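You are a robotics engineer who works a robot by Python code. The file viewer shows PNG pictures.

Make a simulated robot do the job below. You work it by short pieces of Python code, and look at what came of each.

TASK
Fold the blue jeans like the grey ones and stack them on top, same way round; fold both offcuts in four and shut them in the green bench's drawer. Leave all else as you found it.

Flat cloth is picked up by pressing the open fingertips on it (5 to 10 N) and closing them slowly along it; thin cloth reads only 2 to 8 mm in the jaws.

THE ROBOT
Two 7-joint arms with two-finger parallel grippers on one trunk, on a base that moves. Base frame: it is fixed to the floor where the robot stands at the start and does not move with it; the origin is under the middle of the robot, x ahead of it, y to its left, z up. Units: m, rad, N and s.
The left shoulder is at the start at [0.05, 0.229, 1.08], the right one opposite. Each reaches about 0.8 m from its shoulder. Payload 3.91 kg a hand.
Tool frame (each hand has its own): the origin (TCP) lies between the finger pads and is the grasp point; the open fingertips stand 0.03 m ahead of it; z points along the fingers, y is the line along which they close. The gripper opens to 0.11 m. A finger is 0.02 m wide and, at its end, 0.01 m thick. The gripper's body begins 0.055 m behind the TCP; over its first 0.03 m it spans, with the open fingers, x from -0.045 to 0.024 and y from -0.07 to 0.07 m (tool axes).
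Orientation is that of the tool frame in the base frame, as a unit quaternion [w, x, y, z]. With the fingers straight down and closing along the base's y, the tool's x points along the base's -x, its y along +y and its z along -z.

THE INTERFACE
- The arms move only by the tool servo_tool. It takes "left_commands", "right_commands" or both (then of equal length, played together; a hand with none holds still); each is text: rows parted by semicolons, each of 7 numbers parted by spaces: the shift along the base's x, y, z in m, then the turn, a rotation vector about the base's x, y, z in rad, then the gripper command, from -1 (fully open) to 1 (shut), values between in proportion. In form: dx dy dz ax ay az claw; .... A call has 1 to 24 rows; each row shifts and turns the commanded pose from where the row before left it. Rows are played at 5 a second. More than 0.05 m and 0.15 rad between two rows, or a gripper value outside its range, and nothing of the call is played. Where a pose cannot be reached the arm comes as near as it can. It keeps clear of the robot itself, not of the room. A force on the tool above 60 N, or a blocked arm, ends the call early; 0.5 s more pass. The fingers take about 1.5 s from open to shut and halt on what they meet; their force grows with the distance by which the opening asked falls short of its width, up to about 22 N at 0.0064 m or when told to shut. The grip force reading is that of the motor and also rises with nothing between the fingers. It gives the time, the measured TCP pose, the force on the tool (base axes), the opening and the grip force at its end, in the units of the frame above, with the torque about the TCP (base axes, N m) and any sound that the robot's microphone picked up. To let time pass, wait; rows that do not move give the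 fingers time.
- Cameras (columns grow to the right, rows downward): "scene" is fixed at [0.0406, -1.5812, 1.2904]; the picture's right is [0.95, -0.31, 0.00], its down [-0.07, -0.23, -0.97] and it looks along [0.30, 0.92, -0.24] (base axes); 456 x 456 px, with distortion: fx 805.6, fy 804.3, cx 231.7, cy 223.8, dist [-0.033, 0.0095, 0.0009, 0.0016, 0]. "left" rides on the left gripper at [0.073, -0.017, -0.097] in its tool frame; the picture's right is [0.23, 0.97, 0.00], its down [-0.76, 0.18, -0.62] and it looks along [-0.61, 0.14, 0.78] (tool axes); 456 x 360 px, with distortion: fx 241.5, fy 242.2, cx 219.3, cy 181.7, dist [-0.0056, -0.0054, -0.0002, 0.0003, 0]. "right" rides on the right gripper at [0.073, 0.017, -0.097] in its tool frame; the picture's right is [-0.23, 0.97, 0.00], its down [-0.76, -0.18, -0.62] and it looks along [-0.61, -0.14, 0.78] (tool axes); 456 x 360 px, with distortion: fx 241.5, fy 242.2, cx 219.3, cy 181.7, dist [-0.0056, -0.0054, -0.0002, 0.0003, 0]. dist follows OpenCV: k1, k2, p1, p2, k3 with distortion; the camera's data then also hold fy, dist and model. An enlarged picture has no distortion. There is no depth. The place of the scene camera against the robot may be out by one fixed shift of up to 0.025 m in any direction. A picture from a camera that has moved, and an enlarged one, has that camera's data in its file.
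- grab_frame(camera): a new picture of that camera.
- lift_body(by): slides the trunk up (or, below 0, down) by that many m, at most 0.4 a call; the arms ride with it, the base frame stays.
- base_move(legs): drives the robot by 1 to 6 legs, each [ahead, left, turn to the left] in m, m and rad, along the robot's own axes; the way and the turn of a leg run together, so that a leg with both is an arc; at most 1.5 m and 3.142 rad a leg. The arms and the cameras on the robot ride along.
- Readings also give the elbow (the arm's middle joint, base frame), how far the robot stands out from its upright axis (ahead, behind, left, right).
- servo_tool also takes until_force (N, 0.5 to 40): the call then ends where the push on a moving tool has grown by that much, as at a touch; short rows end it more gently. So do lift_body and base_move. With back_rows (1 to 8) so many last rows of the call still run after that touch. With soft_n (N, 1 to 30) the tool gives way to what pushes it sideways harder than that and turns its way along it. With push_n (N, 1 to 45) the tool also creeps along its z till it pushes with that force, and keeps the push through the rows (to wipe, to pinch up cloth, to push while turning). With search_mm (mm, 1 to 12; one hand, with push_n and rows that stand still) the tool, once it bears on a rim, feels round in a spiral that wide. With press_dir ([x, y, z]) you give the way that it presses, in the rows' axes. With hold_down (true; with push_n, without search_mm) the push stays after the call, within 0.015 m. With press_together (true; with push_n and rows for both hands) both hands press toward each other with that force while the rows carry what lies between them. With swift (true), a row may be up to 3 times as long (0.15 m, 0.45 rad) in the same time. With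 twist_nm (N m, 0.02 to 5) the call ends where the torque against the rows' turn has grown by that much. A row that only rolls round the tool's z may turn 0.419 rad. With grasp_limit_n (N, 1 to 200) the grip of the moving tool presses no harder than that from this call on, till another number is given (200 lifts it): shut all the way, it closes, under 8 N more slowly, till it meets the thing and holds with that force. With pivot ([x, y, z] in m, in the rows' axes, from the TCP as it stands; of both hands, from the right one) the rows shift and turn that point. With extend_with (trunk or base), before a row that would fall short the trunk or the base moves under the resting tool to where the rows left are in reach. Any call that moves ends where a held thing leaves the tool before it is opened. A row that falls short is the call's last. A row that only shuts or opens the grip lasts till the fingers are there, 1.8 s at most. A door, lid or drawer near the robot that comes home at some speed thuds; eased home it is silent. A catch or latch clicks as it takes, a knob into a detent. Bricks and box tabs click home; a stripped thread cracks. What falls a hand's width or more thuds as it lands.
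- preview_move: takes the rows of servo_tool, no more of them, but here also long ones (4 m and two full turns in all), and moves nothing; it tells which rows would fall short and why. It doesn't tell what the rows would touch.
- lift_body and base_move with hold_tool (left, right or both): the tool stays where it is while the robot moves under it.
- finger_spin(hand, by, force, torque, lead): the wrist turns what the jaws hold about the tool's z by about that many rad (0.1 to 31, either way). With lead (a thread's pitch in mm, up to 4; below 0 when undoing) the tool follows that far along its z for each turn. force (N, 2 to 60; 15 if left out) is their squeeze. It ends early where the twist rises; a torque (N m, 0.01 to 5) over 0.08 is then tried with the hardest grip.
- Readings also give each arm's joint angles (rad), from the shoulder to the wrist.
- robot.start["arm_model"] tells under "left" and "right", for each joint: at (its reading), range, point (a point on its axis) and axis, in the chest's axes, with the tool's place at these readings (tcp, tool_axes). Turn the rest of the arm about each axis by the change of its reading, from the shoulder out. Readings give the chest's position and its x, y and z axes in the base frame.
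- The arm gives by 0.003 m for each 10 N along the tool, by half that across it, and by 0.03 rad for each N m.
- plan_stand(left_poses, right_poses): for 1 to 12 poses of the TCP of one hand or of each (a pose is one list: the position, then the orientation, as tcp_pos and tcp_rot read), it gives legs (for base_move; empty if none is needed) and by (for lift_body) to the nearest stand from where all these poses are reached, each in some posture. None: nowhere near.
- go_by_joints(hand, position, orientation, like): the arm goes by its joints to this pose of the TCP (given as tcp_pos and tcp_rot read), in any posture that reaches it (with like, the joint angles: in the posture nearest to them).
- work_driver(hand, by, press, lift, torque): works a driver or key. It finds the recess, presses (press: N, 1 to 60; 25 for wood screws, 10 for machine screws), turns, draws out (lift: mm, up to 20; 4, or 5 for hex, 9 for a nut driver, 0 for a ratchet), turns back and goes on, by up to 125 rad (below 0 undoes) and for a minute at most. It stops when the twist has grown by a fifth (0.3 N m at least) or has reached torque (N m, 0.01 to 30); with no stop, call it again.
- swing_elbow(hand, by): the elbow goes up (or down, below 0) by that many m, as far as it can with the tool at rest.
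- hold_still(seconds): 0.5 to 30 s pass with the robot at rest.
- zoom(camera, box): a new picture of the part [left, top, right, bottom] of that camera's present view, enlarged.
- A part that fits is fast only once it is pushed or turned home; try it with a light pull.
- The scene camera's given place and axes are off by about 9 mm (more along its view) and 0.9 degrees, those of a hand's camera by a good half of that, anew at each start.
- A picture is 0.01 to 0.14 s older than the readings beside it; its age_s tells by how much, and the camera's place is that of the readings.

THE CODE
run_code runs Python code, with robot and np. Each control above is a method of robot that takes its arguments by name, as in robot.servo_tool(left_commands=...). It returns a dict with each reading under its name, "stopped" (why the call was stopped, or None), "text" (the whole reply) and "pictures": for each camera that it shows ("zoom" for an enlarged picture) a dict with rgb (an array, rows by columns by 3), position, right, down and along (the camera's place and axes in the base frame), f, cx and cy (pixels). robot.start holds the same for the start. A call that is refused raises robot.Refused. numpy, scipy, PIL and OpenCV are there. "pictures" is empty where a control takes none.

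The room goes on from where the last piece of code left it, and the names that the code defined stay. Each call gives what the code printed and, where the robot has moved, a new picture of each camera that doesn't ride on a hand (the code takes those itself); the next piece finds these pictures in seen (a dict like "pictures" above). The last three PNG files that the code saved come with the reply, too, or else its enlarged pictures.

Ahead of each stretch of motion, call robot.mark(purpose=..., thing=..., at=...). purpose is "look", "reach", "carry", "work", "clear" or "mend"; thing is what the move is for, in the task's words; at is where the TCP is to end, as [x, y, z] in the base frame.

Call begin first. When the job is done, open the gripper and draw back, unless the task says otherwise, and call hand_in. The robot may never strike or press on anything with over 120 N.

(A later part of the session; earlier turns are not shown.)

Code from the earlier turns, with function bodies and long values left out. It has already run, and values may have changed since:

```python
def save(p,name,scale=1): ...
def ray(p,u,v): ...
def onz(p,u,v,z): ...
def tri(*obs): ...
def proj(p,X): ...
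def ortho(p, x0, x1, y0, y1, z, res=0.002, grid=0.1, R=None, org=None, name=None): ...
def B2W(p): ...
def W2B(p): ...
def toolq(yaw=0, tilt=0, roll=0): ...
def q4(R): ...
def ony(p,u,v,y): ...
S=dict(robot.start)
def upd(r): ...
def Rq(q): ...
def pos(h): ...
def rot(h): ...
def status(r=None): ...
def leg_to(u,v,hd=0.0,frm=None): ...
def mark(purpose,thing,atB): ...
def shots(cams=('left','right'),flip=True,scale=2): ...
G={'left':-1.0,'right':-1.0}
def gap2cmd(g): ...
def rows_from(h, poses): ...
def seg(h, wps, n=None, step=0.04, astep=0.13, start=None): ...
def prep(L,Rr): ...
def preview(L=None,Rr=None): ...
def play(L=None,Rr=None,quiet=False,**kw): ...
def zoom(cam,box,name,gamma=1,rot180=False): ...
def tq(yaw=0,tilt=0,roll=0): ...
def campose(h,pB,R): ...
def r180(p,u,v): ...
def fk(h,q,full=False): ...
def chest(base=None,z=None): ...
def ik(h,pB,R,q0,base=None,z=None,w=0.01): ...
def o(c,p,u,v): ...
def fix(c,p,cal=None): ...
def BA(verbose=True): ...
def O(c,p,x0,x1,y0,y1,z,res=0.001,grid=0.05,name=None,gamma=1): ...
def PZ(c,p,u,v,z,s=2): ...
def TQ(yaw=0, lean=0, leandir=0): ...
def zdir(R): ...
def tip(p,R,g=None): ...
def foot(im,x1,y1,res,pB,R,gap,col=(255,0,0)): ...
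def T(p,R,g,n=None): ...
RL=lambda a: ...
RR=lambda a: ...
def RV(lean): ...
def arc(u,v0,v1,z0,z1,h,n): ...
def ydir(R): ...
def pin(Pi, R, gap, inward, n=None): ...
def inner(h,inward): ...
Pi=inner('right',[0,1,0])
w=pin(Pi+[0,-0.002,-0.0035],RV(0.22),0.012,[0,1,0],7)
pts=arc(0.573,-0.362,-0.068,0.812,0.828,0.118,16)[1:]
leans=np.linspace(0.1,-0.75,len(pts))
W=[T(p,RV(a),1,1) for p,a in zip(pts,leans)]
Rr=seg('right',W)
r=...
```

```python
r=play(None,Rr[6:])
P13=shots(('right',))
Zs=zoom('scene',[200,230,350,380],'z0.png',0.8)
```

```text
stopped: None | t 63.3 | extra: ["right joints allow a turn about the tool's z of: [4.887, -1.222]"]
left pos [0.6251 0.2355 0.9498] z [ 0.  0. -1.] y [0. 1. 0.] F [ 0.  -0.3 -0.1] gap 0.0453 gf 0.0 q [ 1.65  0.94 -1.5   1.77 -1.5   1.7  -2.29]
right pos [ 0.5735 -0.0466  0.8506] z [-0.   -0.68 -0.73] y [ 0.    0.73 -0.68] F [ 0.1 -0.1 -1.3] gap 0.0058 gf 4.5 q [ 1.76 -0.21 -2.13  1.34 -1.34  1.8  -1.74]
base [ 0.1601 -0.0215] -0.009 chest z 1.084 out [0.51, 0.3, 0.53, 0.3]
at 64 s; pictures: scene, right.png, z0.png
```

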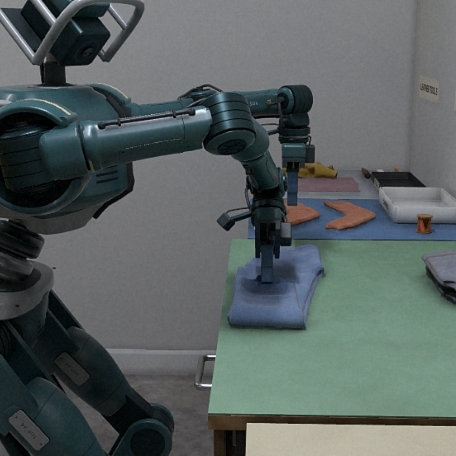

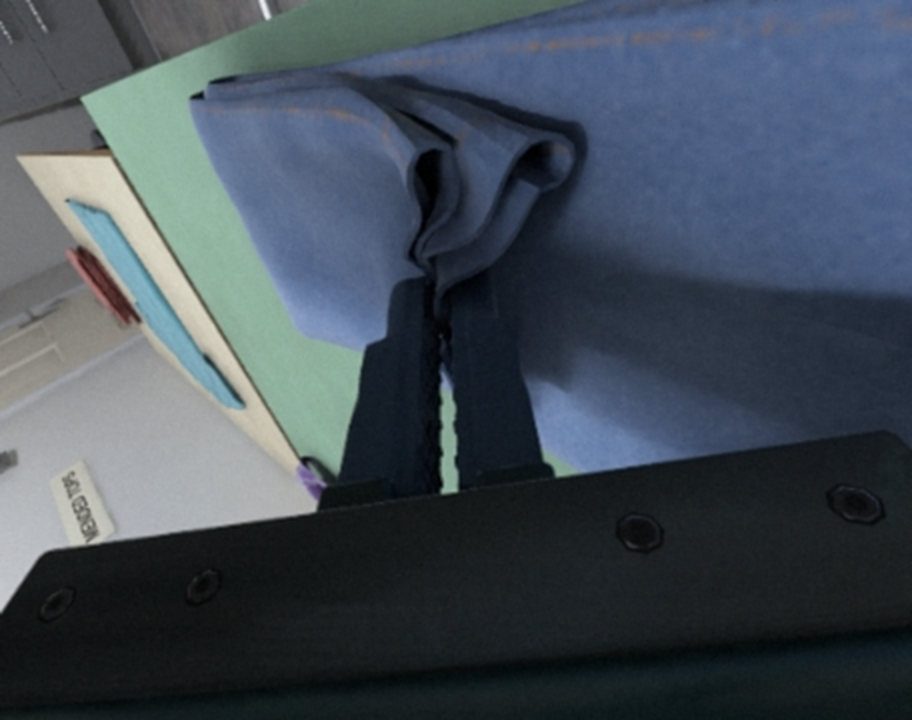

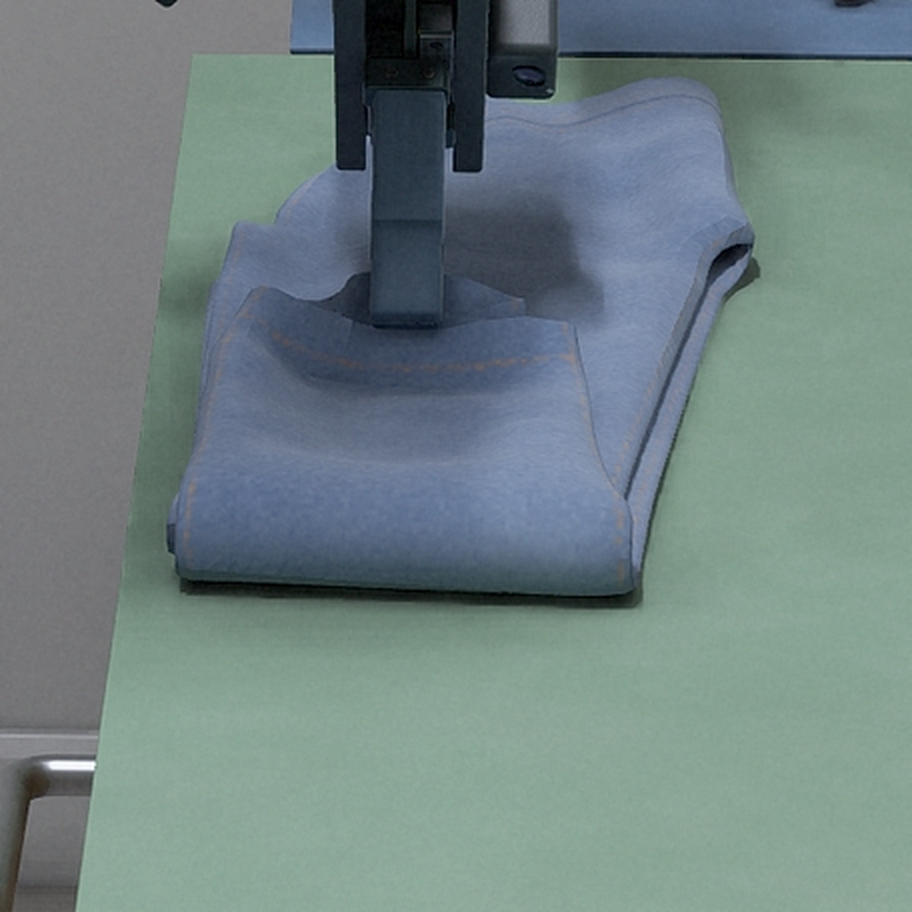

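```python
print('fold near',PZ('right',P13['right'],192,99,0.815),'fold far',PZ('right',P13['right'],300,335,0.82))
for z in(0.806,0.812): print(z,PZ('scene',Zs,180,580,z),PZ('scene',Zs,635,594,z))
print(tri((fix('right',P13['right']),96,49.5),(fix('scene',Zs),88,285)), W2B(tri((fix('right',P13['right']),96,49.5),(fix('scene',Zs),88,285))[0]))
print('tip',pos('right')+0.03*zdir(rot('right')))
```

```text
fold near [ 0.5178 -0.225   0.815 ] fold far [ 0.6453 -0.2192  0.82  ]
0.806 [ 0.5149 -0.2144  0.806 ] [ 0.6376 -0.2132  0.806 ]
0.812 [ 0.5157 -0.2305  0.812 ] [ 0.6369 -0.2293  0.812 ]
(array([ 0.4073, -0.3908,  0.8138]), [0.0018, 0.0018]) [ 0.5164 -0.2279  0.8138]
tip [ 0.5735 -0.0671  0.8287]
at 64 s; pictures: none, as the robot has not moved
```

```python
mark('clear','blue jeans',[0.55,-0.38,0.98])
pr=pos('right');R=rot('right');y=ydir(R);upv=y*np.sign(y[2]);g=gap2cmd(0.036)
Rr=seg('right',[(pr+upv*0.015,None,g,3),(pr+upv*0.015+[0,0.03,0.015],None,g,2),([0.57,-0.03,0.93],RV(-0.45),g,2),([0.55,-0.38,0.98],TQ(-0.4),-1,9)])
g2=gap2cmd(0.048)
Pi=np.array([0.622,0.214,0.817])
L=seg('left',[(None,None,g2,8),pin(Pi+[0,0,0.03],RV(-0.16),0.048,[0,-1,0],5),pin(Pi,RV(-0.16),0.048,[0,-1,0],3)])
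preview(L,Rr)
r=play(L,Rr,quiet=True)
mark('reach','blue jeans',[0.622,0.243,0.838])
r=play(seg('left',[(None,None,None,4)]),None,push_n=6)
print(inner('left',[0,-1,0]),W2B(S['left_ft_torque']))
P14=shots(('left',))
Zs=zoom('scene',[200,220,350,360],'z0.png',0.8)
```

```text
every row is in reach
Traceback (most recent call last):
  File "code39", line 9, in <module>
    r=play(L,Rr,quiet=True)
  File "code8", line 37, in play
    r=upd(robot.servo_tool(**{h+'_commands':'; '.join(x[i:i+24]) for h,x in rows.items()},**kw))
          ~~~~~~~~~~~~~~~~^^^^^^^^^^^^^^^^^^^^^^^^^^^^^^^^^^^^^^^^^^^^^^^^^^^^^^^^^^^^^^^^^^^^^
Refused: row 6 steps farther than a row can; nothing moved
at 64 s; pictures: scene
```

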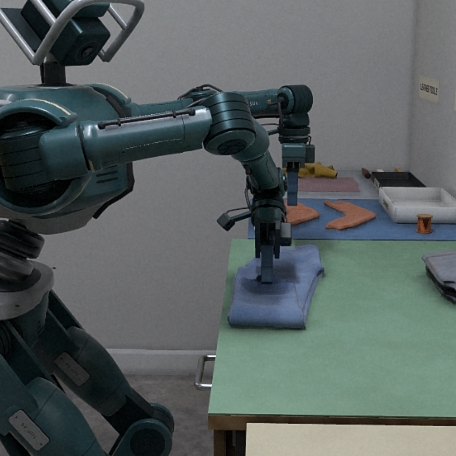

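```python
_seg=seg
def seg(h,wps,n=None,step=0.04,astep=0.13,start=None):
    p0,R0,g0=start if start else (pos(h),rot(h),G[h]);out=[]
    for w in wps:
        p=np.array(w[0],float) if w[0] is not None else p0;R=w[1] if w[1] is not None else R0;g=w[2] if w[2] is not None else g0
        d=np.linalg.norm(p-p0);a=(R*R0.inv()).magnitude()
        k=max(w[3],int(np.ceil(max(d/0.048,a/0.145)))) if len(w)>3 else max(1,int(np.ceil(max(d/step,a/astep))))
        out+=_seg(h,[(p,R,g,k)],start=(p0,R0,g0));p0,R0,g0=p,R,g
    return out
Rr=seg('right',[(pr+upv*0.015,None,g,3),(pr+upv*0.015+[0,0.03,0.015],None,g,2),([0.57,-0.03,0.93],RV(-0.47),g,2),([0.55,-0.38,0.98],TQ(-0.4),-1,9)])
mark('clear','blue jeans',[0.55,-0.38,0.98])
r=play(L,Rr,quiet=True)
mark('reach','blue jeans',[0.622,0.243,0.838])
r=play(seg('left',[(None,None,None,4)]),None,push_n=6)
print(inner('left',[0,-1,0]),W2B(S['left_ft_torque']))
P14=shots(('left',))
Zs=zoom('scene',[200,220,350,360],'z0.png',0.8)
```

```text
stopped: None | t 69.0 | extra: ["left joints allow a turn about the tool's z of: [0.524, -5.411]"]
left pos [0.6211 0.2408 0.8367] z [ 0.   -0.15 -0.99] y [-0.    0.99 -0.15] F [-1.9  1.4  6.4] gap 0.0483 gf 0.1 q [ 1.4   1.03 -1.53  1.77 -1.57  1.37 -2.4 ]
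right pos [ 0.5486 -0.3811  0.9806] z [ 0.  0. -1.] y [0.38 0.92 0.  ] F [ 0.1 -0.3  0.5] gap 0.1101 gf 0.1 q [ 2.18  1.27 -1.99  1.95 -1.35  1.66 -2.12]
base [ 0.16   -0.0215] -0.009 chest z 1.0844 out [0.5, 0.3, 0.55, 0.59]
[0.6211 0.2124 0.8108] [0.2367 0.0223 0.04  ]
at 69 s; pictures: scene, left.png, z0.png
```

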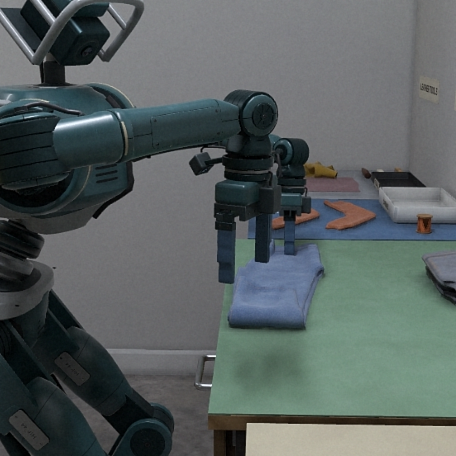

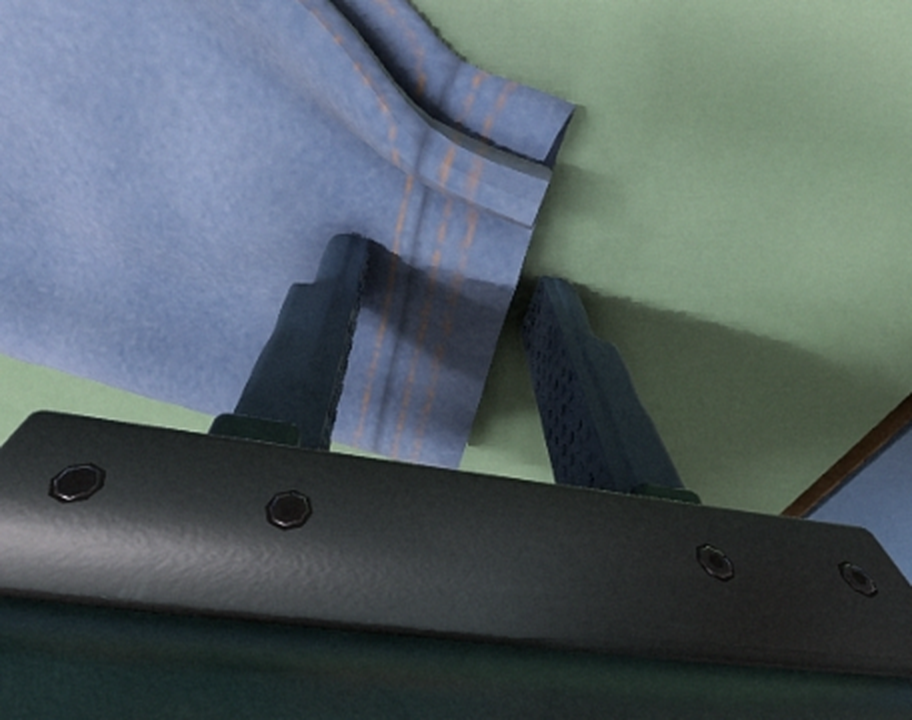

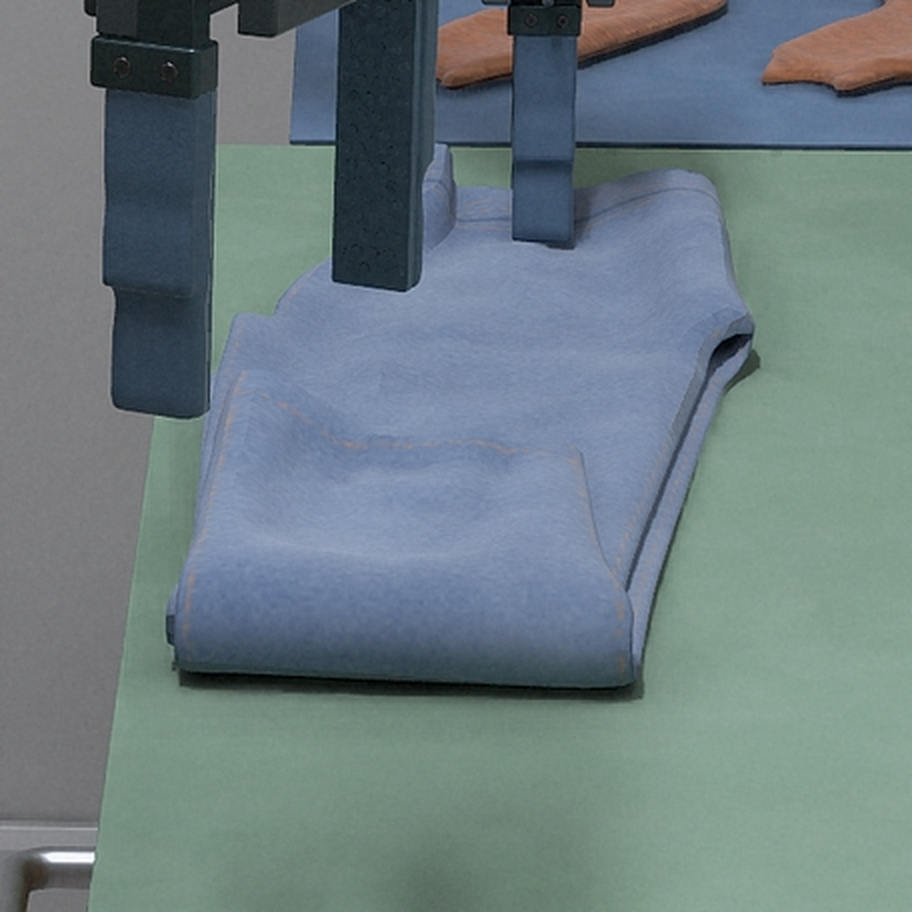

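```python
mark('work','blue jeans',[0.621,-0.21,0.87])
Pi=inner('left',[0,-1,0])
w=pin(Pi+[0,0.001,-0.0035],RV(-0.22),0.014,[0,-1,0],7)
L=seg('left',[w,(None,None,1,1),(None,None,1,1)])
r=play(L,None,push_n=6)
L=seg('left',[T([0.621,0.214,0.835],RV(-0.18),1,3)])
r=play(L,None)
P14=shots(('left',))
Zs=zoom('scene',[230,215,340,305],'z0.png',0.8)
```

```text
stopped: None | t 71.4 | extra: ["left joints allow a turn about the tool's z of: [0.524, -5.411]"]
left pos [0.6214 0.2264 0.8371] z [-0.   -0.22 -0.97] y [-0.    0.97 -0.22] F [-0.3  1.4  6.5] gap 0.007 gf 16.3 q [ 1.38  1.02 -1.51  1.76 -1.52  1.33 -2.41]
right pos [ 0.5487 -0.3812  0.9805] z [ 0.  0. -1.] y [0.38 0.92 0.  ] F [-0.1 -0.4  0.4] gap 0.1101 gf 0.1 q [ 2.18  1.27 -1.99  1.95 -1.35  1.66 -2.12]
base [ 0.16   -0.0216] -0.009 chest z 1.0843 out [0.51, 0.3, 0.55, 0.59]
stopped: None | t 72.5 | extra: ["left joints allow a turn about the tool's z of: [0.524, -5.236]"]
left pos [0.6209 0.2198 0.8614] z [-0.01 -0.18 -0.98] y [-0.    0.98 -0.18] F [-0.  -0.2 -0.4] gap 0.0066 gf 15.5 q [ 1.43  1.   -1.5   1.79 -1.52  1.41 -2.35]
right pos [ 0.5491 -0.3811  0.9805] z [ 0.  0. -1.] y [0.38 0.92 0.  ] F [-0.1 -0.4  0. ] gap 0.1101 gf 0.1 q [ 2.18  1.27 -1.99  1.95 -1.35  1.66 -2.12]
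base [ 0.16   -0.0216] -0.009 chest z 1.0842 out [0.51, 0.3, 0.54, 0.59]
at 72 s; pictures: scene, left.png, z0.png
```

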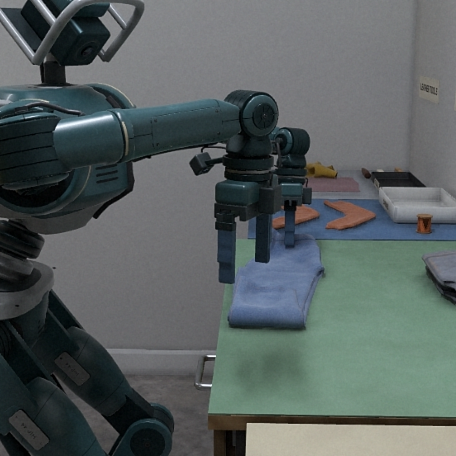

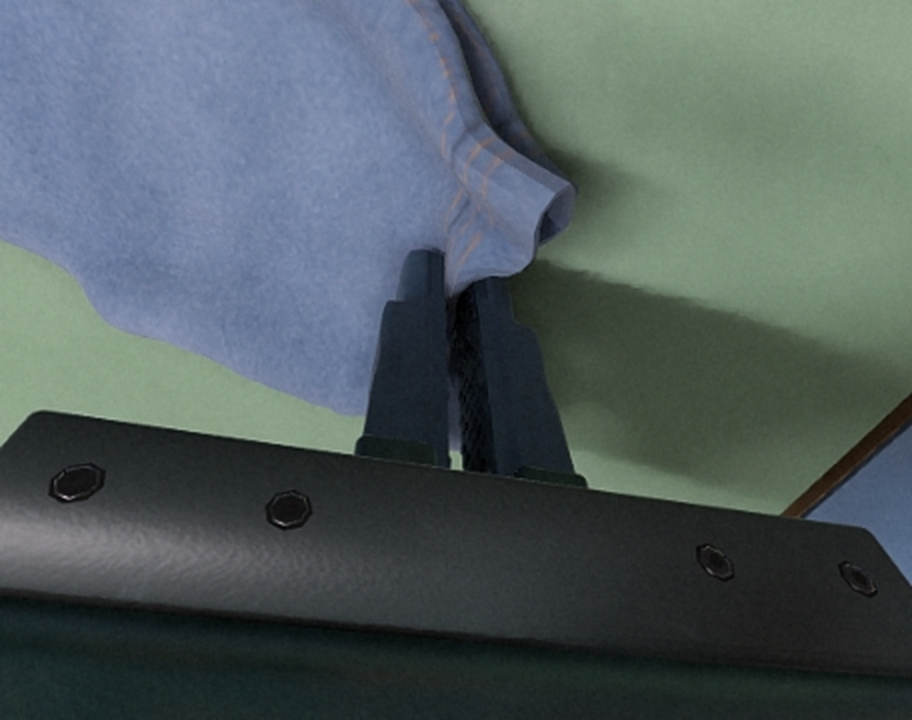

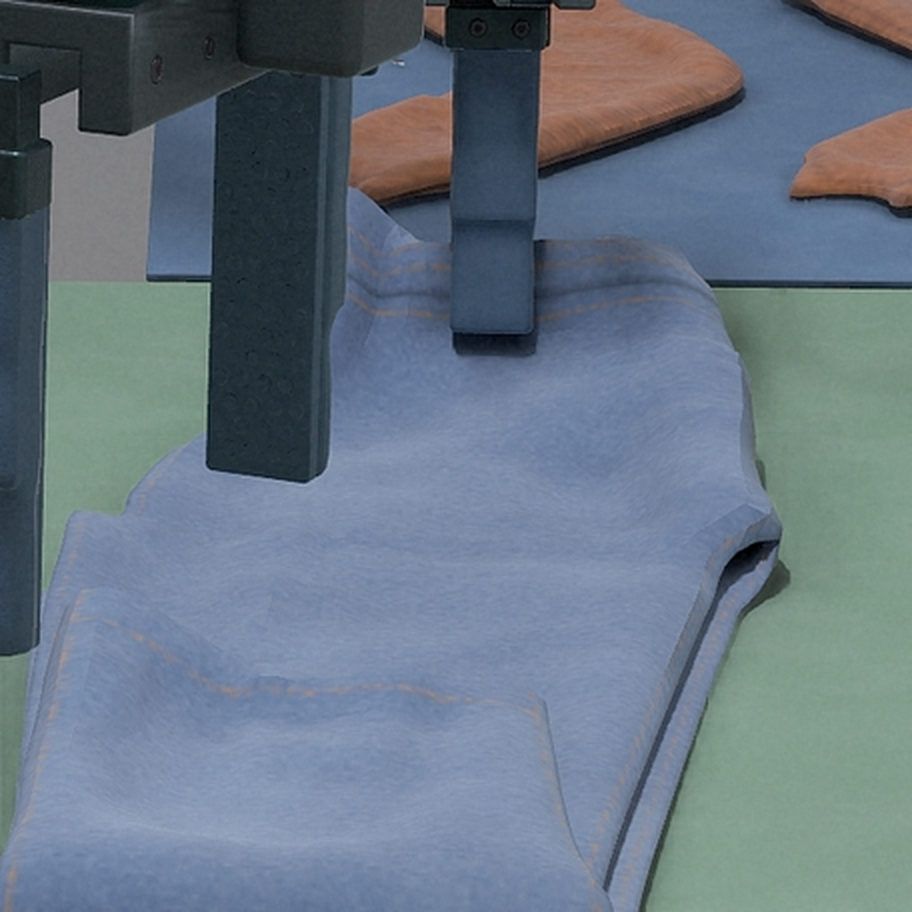

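```python
L=seg('left',[T([0.621,0.195,0.885],RV(-0.12),1,2),T([0.621,0.155,0.94],RV(-0.05),1,3),T([0.621,0.09,0.98],RV(0.05),1,3)])
r=play(L,None)
P14=shots(('left',))
Zs=zoom('scene',[200,180,360,340],'z0.png',0.8)
```

```text
stopped: None | t 74.6 | extra: ["left joints allow a turn about the tool's z of: [1.047, -5.411]"]
left pos [0.6204 0.0877 1.0105] z [ 0.01  0.06 -1.  ] y [0.   1.   0.06] F [-0.  -0.2 -1. ] gap 0.0064 gf 16.0 q [ 1.81  0.52 -1.52  1.65 -1.38  1.77 -1.98]
right pos [ 0.5491 -0.381   0.9803] z [-0.  0. -1.] y [ 0.38  0.92 -0.  ] F [ 0.  -0.1 -0.2] gap 0.1101 gf 0.0 q [ 2.18  1.27 -1.99  1.95 -1.35  1.66 -2.12]
base [ 0.16   -0.0216] -0.009 chest z 1.0845 out [0.5, 0.3, 0.42, 0.59]
at 75 s; pictures: scene, left.png, z0.png
```

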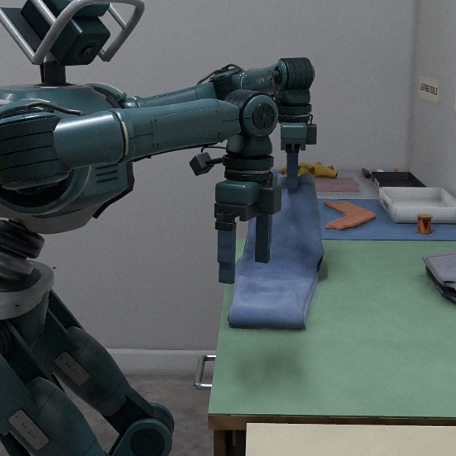

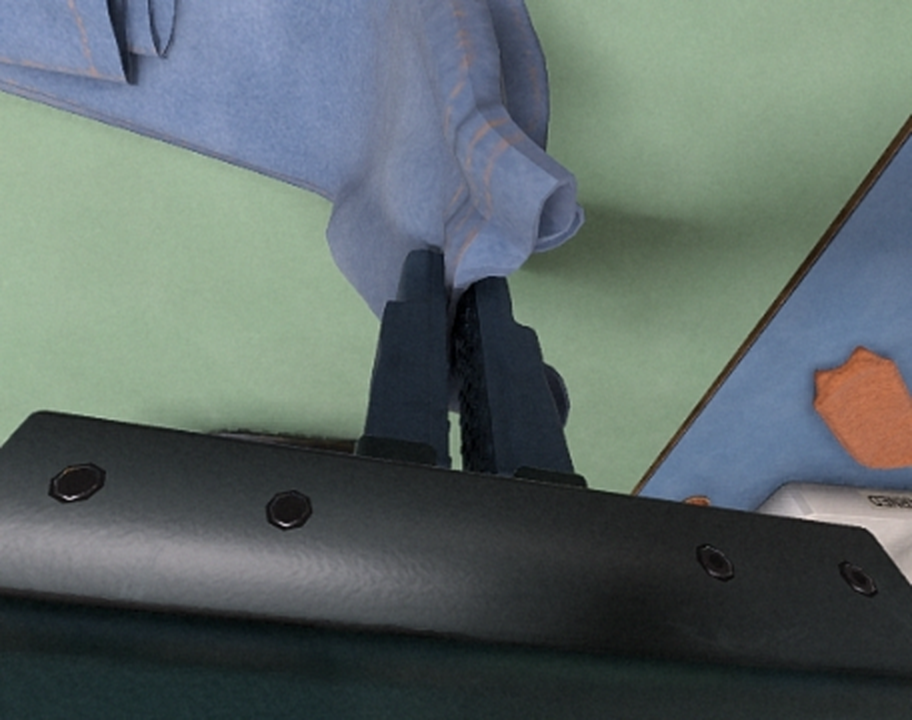

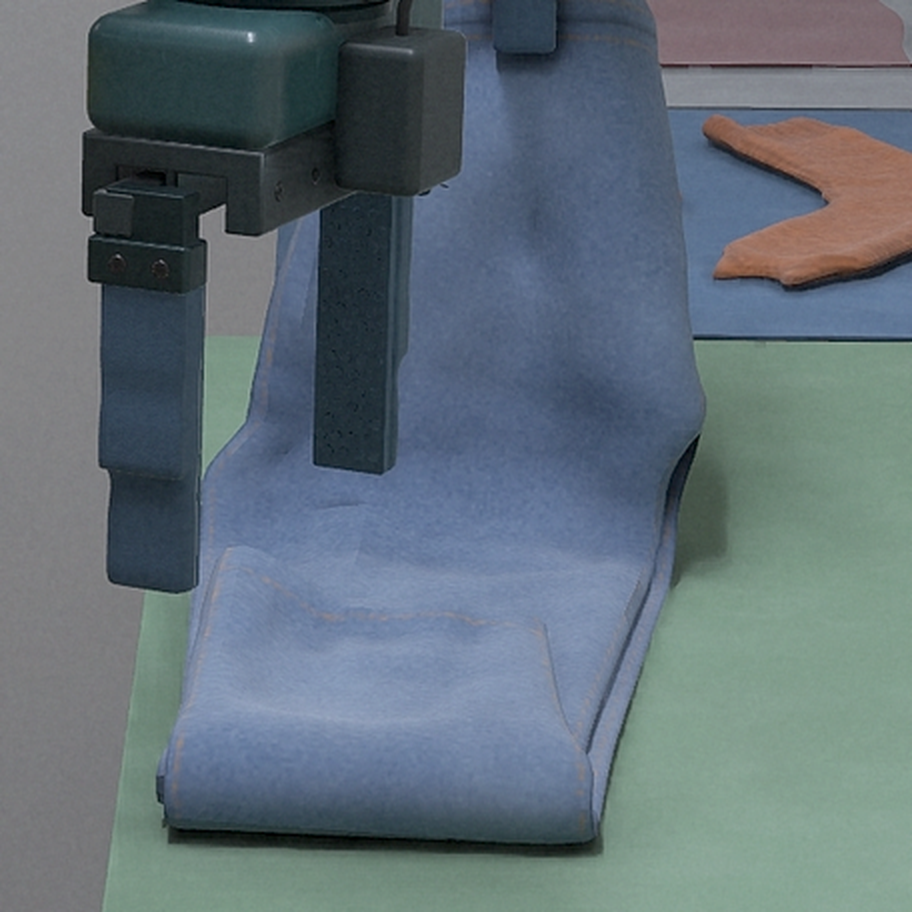

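```python
r=upd(robot.base_move(legs=[leg_to(0.16,-0.165,-0.009)]));status(r)
L=seg('left',[T([0.621,-0.11,0.945],RV(0.25),1,3),T([0.621,-0.165,0.89],RV(0.5),1,3),T([0.621,-0.183,0.848],RV(0.7),1,3)])
pv=preview(L,None)
```

```text
stopped: None | t 77.1 | extra: []
left pos [ 0.6202 -0.0503  1.0106] z [ 0.01  0.06 -1.  ] y [0.   1.   0.06] F [-0.2  0.  -0.6] gap 0.0064 gf 15.8 q [ 1.81  0.52 -1.52  1.66 -1.38  1.77 -1.98]
right pos [ 0.5496 -0.5194  0.9797] z [ 0.  0. -1.] y [0.38 0.92 0.  ] F [-0.1  0.1  0.4] gap 0.1101 gf 0.2 q [ 2.17  1.27 -1.99  1.95 -1.35  1.66 -2.12]
base [ 0.1617 -0.1596] -0.01 chest z 1.0842 out [0.5, 0.3, 0.42, 0.59]
every row is in reach
at 77 s; pictures: scene
```

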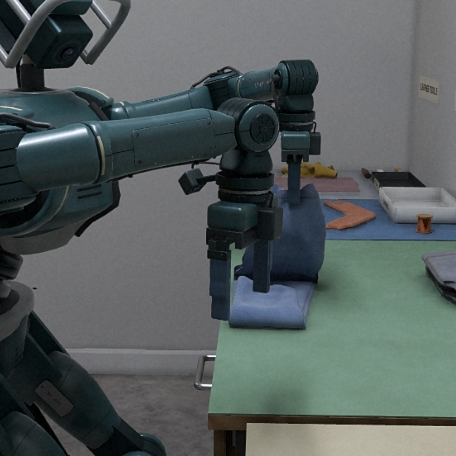

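```python
r=play(L,None)
P15=shots(('left',))
Zs=zoom('scene',[210,230,340,350],'z0.png',0.8)
```

```text
stopped: None | t 80.2 | extra: ["left joints allow a turn about the tool's z of: [0.873, -4.887]"]
left pos [ 0.6216 -0.2027  0.8705] z [-0.    0.64 -0.76] y [0.   0.76 0.64] F [-0.4  0.2  0.2] gap 0.0064 gf 15.7 q [ 1.67 -0.4  -2.07  0.85 -1.4   1.89 -1.99]
right pos [ 0.5496 -0.5197  0.9797] z [ 0.  0. -1.] y [0.38 0.92 0.  ] F [ 0.3  0.  -0.2] gap 0.1101 gf 0.0 q [ 2.17  1.27 -1.99  1.95 -1.35  1.66 -2.12]
base [ 0.1618 -0.16  ] -0.01 chest z 1.0845 out [0.51, 0.3, 0.3, 0.59]
at 80 s; pictures: scene, left.png, z0.png
```

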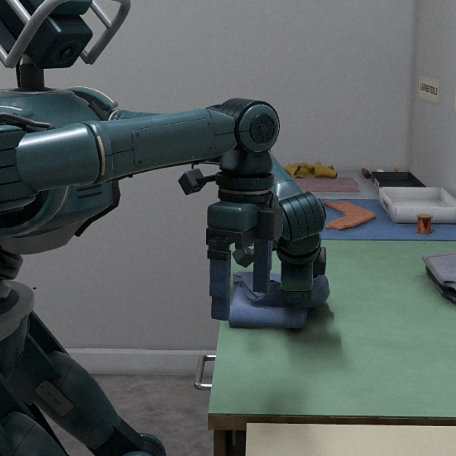

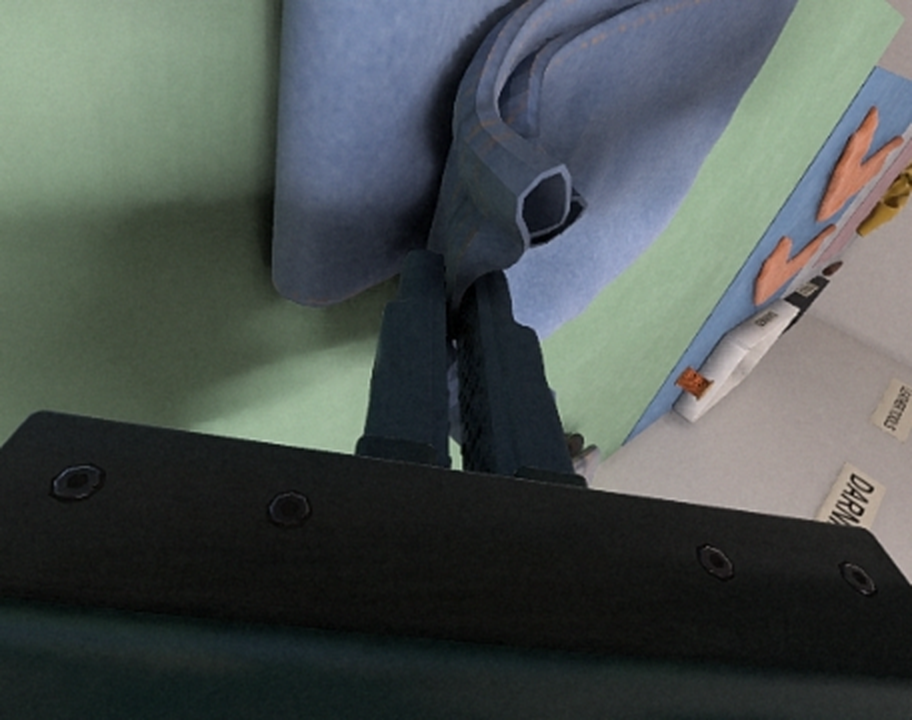

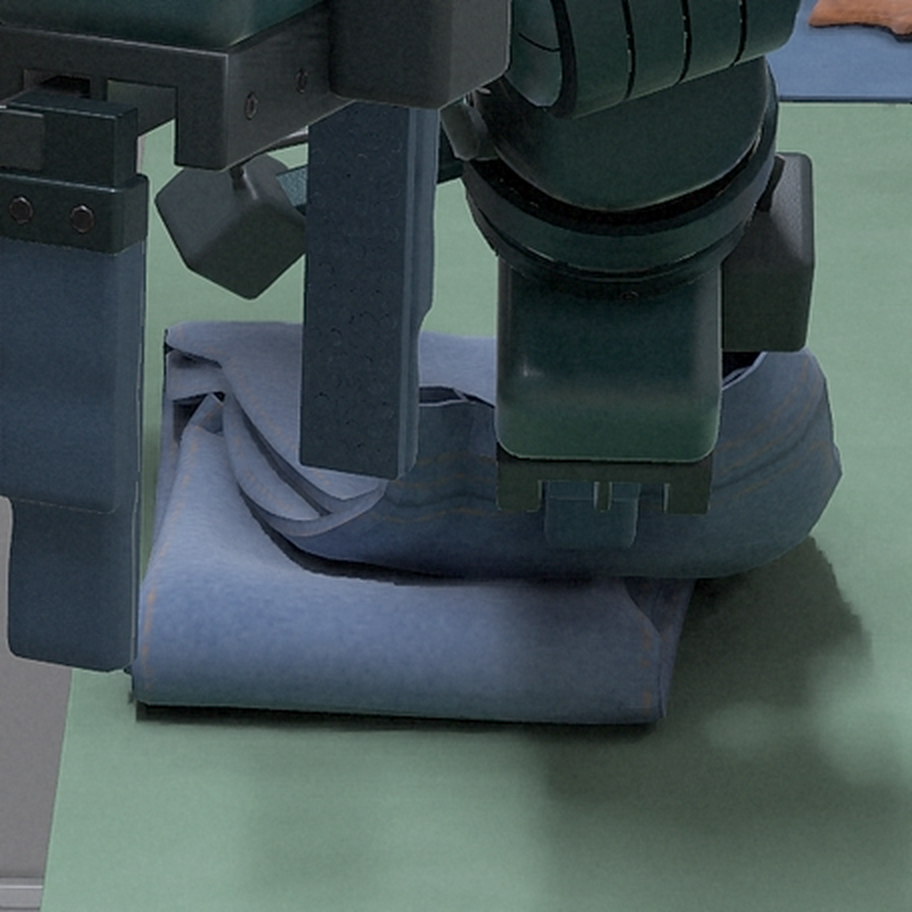

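```python
for z in(0.825,0.835): print(z,[PZ('left',P15['left'],u,v,z) for u,v in[(795,3),(700,180),(630,270),(550,335)]])
print([PZ('left',P15['left'],u,v,0.817) for u,v in[(283,10),(273,270)]])
print([PZ('scene',Zs,u,v,0.835) for u,v in[(175,322),(290,322),(470,338)]])
```

```text
0.825 [array([0.5246, 0.0339, 0.825 ]), array([0.6106, 0.0351, 0.825 ]), array([0.6646, 0.0025, 0.825 ]), array([ 0.6953, -0.0604,  0.825 ])]
0.835 [array([0.5272, 0.0051, 0.835 ]), array([0.6053, 0.0062, 0.835 ]), array([ 0.6543, -0.0234,  0.835 ]), array([ 0.6823, -0.0805,  0.835 ])]
[array([ 0.5655, -0.2214,  0.817 ]), array([ 0.6282, -0.2231,  0.817 ])]
[array([0.5126, 0.0023, 0.835 ]), array([0.5435, 0.0056, 0.835 ]), array([ 0.5921, -0.0042,  0.835 ])]
at 80 s; pictures: none, as the robot has not moved
```

```python
mark('clear','blue jeans',[0.58,-0.13,0.97])
pl=pos('left');R=rot('left');y=ydir(R);upv=y*np.sign(y[2]);g=gap2cmd(0.03)
L=seg('left',[(pl+upv*0.012,None,g,3),T([0.621,-0.215,0.853],RV(0.45),g,3),T([0.621,-0.245,0.850],RV(0.2),g,3),T([0.615,-0.24,0.89],RV(0.1),g,2),([0.575,-0.125,0.97],TQ(0),gap2cmd(0.10),5)])
preview(L,None)
r=play(L,None)
P15=shots(('left',))
Zs=zoom('scene',[210,230,340,350],'z0.png',0.8)
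O('left',P15['left'],0.46,0.74,-0.3,0.08,0.83,res=0.0005,name='o1.png');
```

```text
every row is in reach
stopped: None | t 84.5 | extra: ["left joints allow a turn about the tool's z of: [1.222, -5.236]"]
left pos [ 0.5744 -0.1242  0.9697] z [ 0. -0. -1.] y [ 0.  1. -0.] F [-0.  -0.2  0.3] gap 0.1 gf 0.1 q [ 1.89  0.39 -1.71  1.77 -1.28  1.5  -1.78]
right pos [ 0.5496 -0.5194  0.9798] z [ 0.  0. -1.] y [0.38 0.92 0.  ] F [ 0.  -0.1  0.1] gap 0.1101 gf 0.0 q [ 2.17  1.27 -1.99  1.95 -1.35  1.66 -2.12]
base [ 0.1618 -0.1599] -0.01 chest z 1.0839 out [0.46, 0.3, 0.38, 0.59]
at 85 s; pictures: scene, left.png, z0.png, o1.png
```

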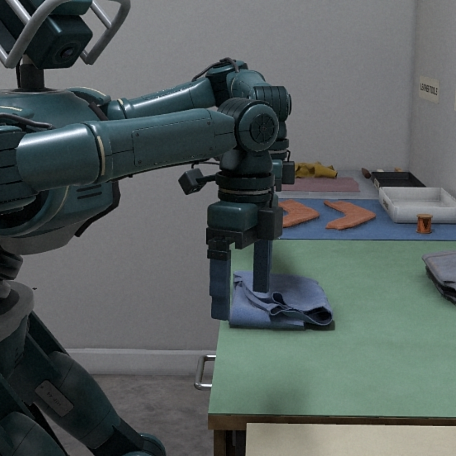

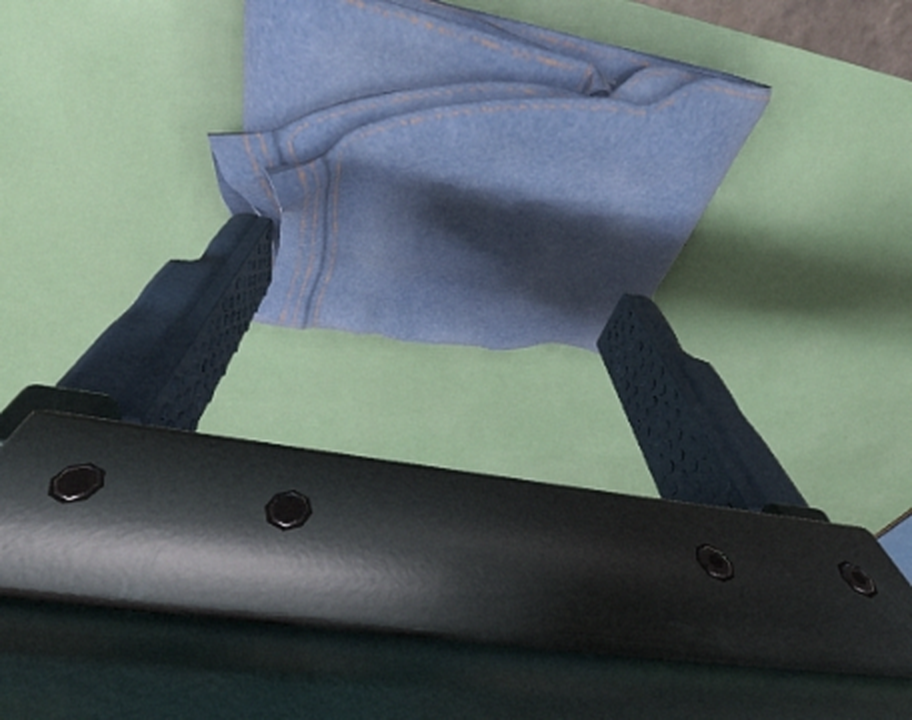

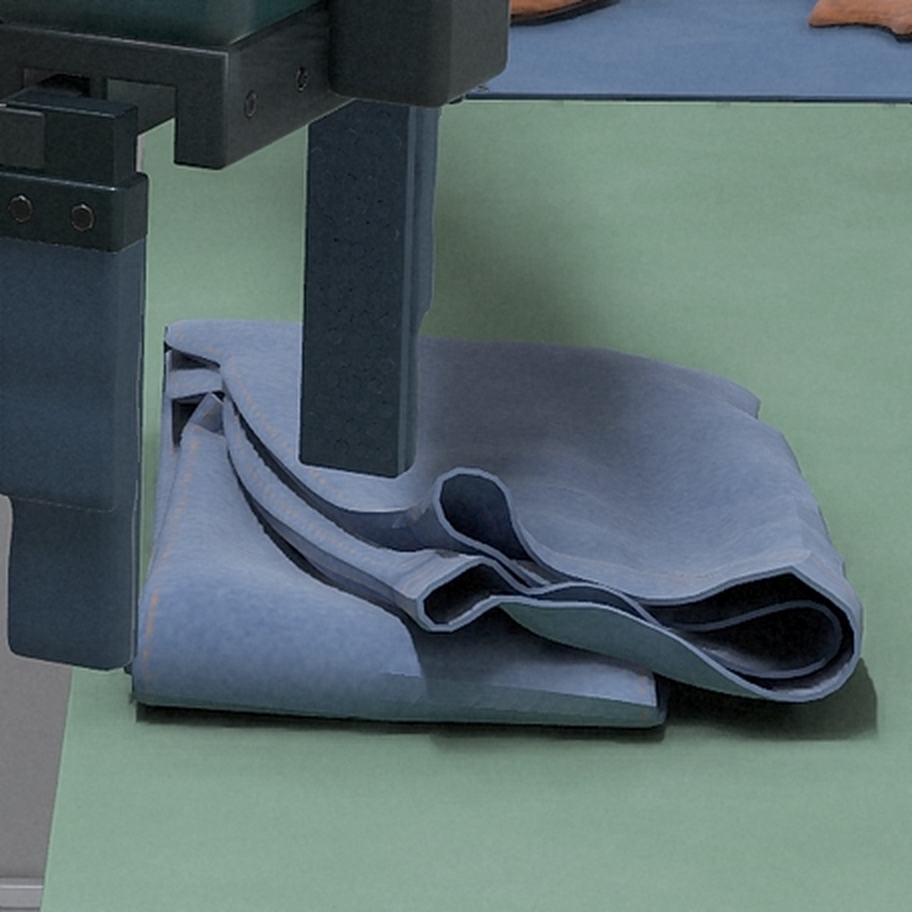

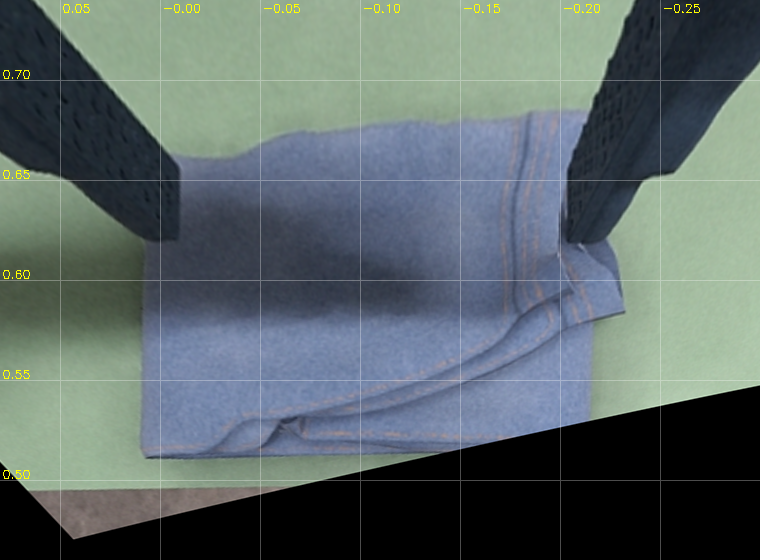

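```python
g=gap2cmd(0.10)
mark('work','blue jeans',[0.70,-0.07,0.85])
play(seg('left',[T([0.597,-0.115,0.86],TQ(0),g,2),T([0.597,-0.115,0.826],TQ(0),g,2)]),None,quiet=True)
r=play(seg('left',[(None,None,None,4)]),None,push_n=5)
z=pos('left')[2]
r=play(seg('left',[([0.617,-0.11,z],TQ(0.3),g,4)]),None,push_n=5)
print(W2B(S['left_ft_torque']))
P16=shots(('left',))
Zs=zoom('scene',[210,230,350,350],'z0.png',0.8)
```

```text
stopped: None | t 86.9 | extra: ["left joints allow a turn about the tool's z of: [1.047, -4.887]"]
left pos [ 0.5966 -0.1153  0.8527] z [ 0. -0. -1.] y [ 0.  1. -0.] F [-0.5 -0.1  2.4] gap 0.1002 gf 0.4 q [ 1.7   0.38 -1.86  1.72 -1.49  1.32 -1.81]
right pos [ 0.5494 -0.5195  0.9798] z [ 0.  0. -1.] y [0.38 0.92 0.  ] F [-0.3 -0.   0.2] gap 0.1101 gf 0.1 q [ 2.18  1.27 -1.99  1.95 -1.35  1.66 -2.12]
base [ 0.1618 -0.1599] -0.01 chest z 1.0838 out [0.48, 0.3, 0.39, 0.59]
stopped: None | t 88.2 | extra: ["left joints allow a turn about the tool's z of: [1.396, -4.887]"]
left pos [ 0.6176 -0.1106  0.8508] z [-0. -0. -1.] y [-0.3   0.96 -0.  ] F [-1.6 -0.6  3.4] gap 0.0998 gf 0.0 q [ 1.69  0.37 -1.86  1.64 -1.47  1.32 -1.59]
right pos [ 0.5493 -0.5196  0.9798] z [ 0.  0. -1.] y [0.38 0.92 0.  ] F [-0.2 -0.1  0.1] gap 0.1101 gf 0.1 q [ 2.18  1.27 -1.99  1.95 -1.35  1.66 -2.12]
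base [ 0.1618 -0.1599] -0.01 chest z 1.0838 out [0.5, 0.3, 0.39, 0.59]
[ 0.006   0.0128 -0.06  ]
at 88 s; pictures: scene, left.png, z0.png
```

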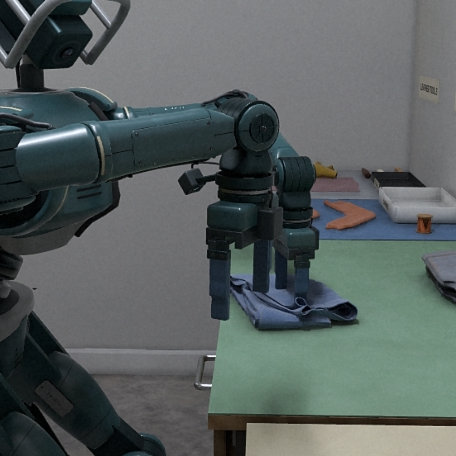

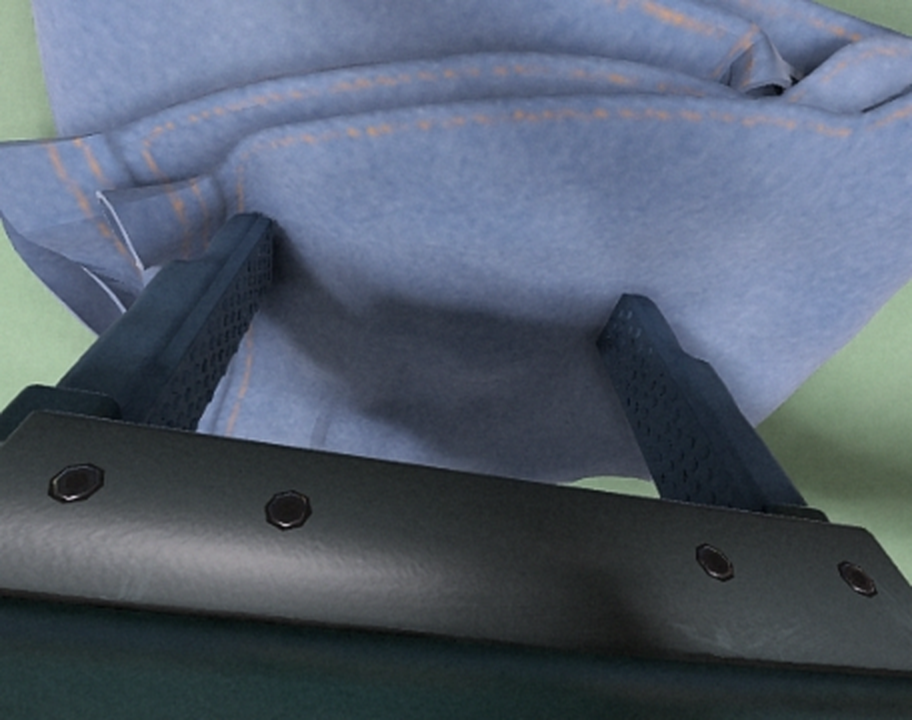

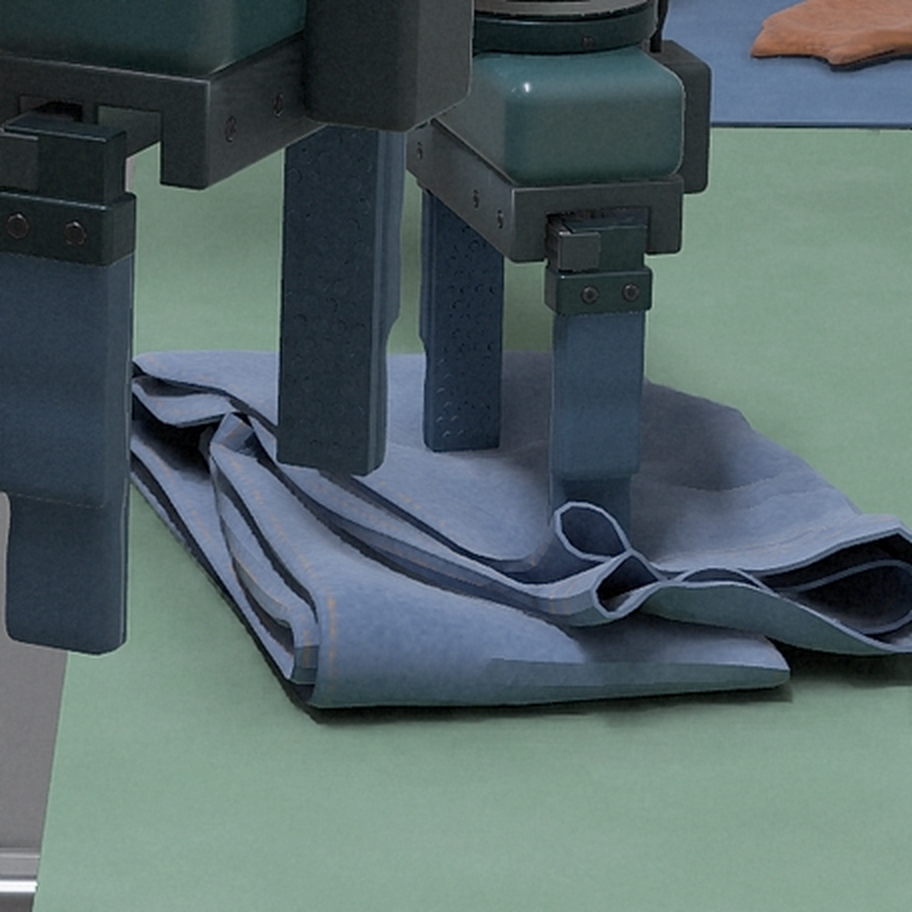

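```python
print('corner',PZ('scene',Zs,315,700,0.806),'expected 0.572,-0.239')
z=pos('left')[2]
r=play(seg('left',[([0.665,-0.09,z],TQ(0.9),g,6),([0.69,-0.07,z],TQ(1.57),g,6)]),None,push_n=4)
P17=shots(('left',))
Zs=zoom('scene',[240,230,400,350],'z0.png',0.8)
```

```text
corner [ 0.5623 -0.2189  0.806 ] expected 0.572,-0.239
stopped: None | t 91.1 | extra: ["left joints allow a turn about the tool's z of: [2.269, -3.665]"]
left pos [ 0.6895 -0.07    0.8506] z [-0.  0. -1.] y [-1. -0.  0.] F [-0.9 -1.4  4. ] gap 0.0998 gf 0.0 q [ 1.67  0.37 -1.87  1.36 -1.42  1.34 -0.6 ]
right pos [ 0.5492 -0.5195  0.9799] z [ 0.  0. -1.] y [0.38 0.92 0.  ] F [ 0.   0.  -0.1] gap 0.1101 gf 0.1 q [ 2.18  1.27 -1.99  1.95 -1.35  1.66 -2.12]
base [ 0.1618 -0.1599] -0.01 chest z 1.0837 out [0.59, 0.3, 0.39, 0.59]
at 92 s; pictures: scene, left.png, z0.png
```

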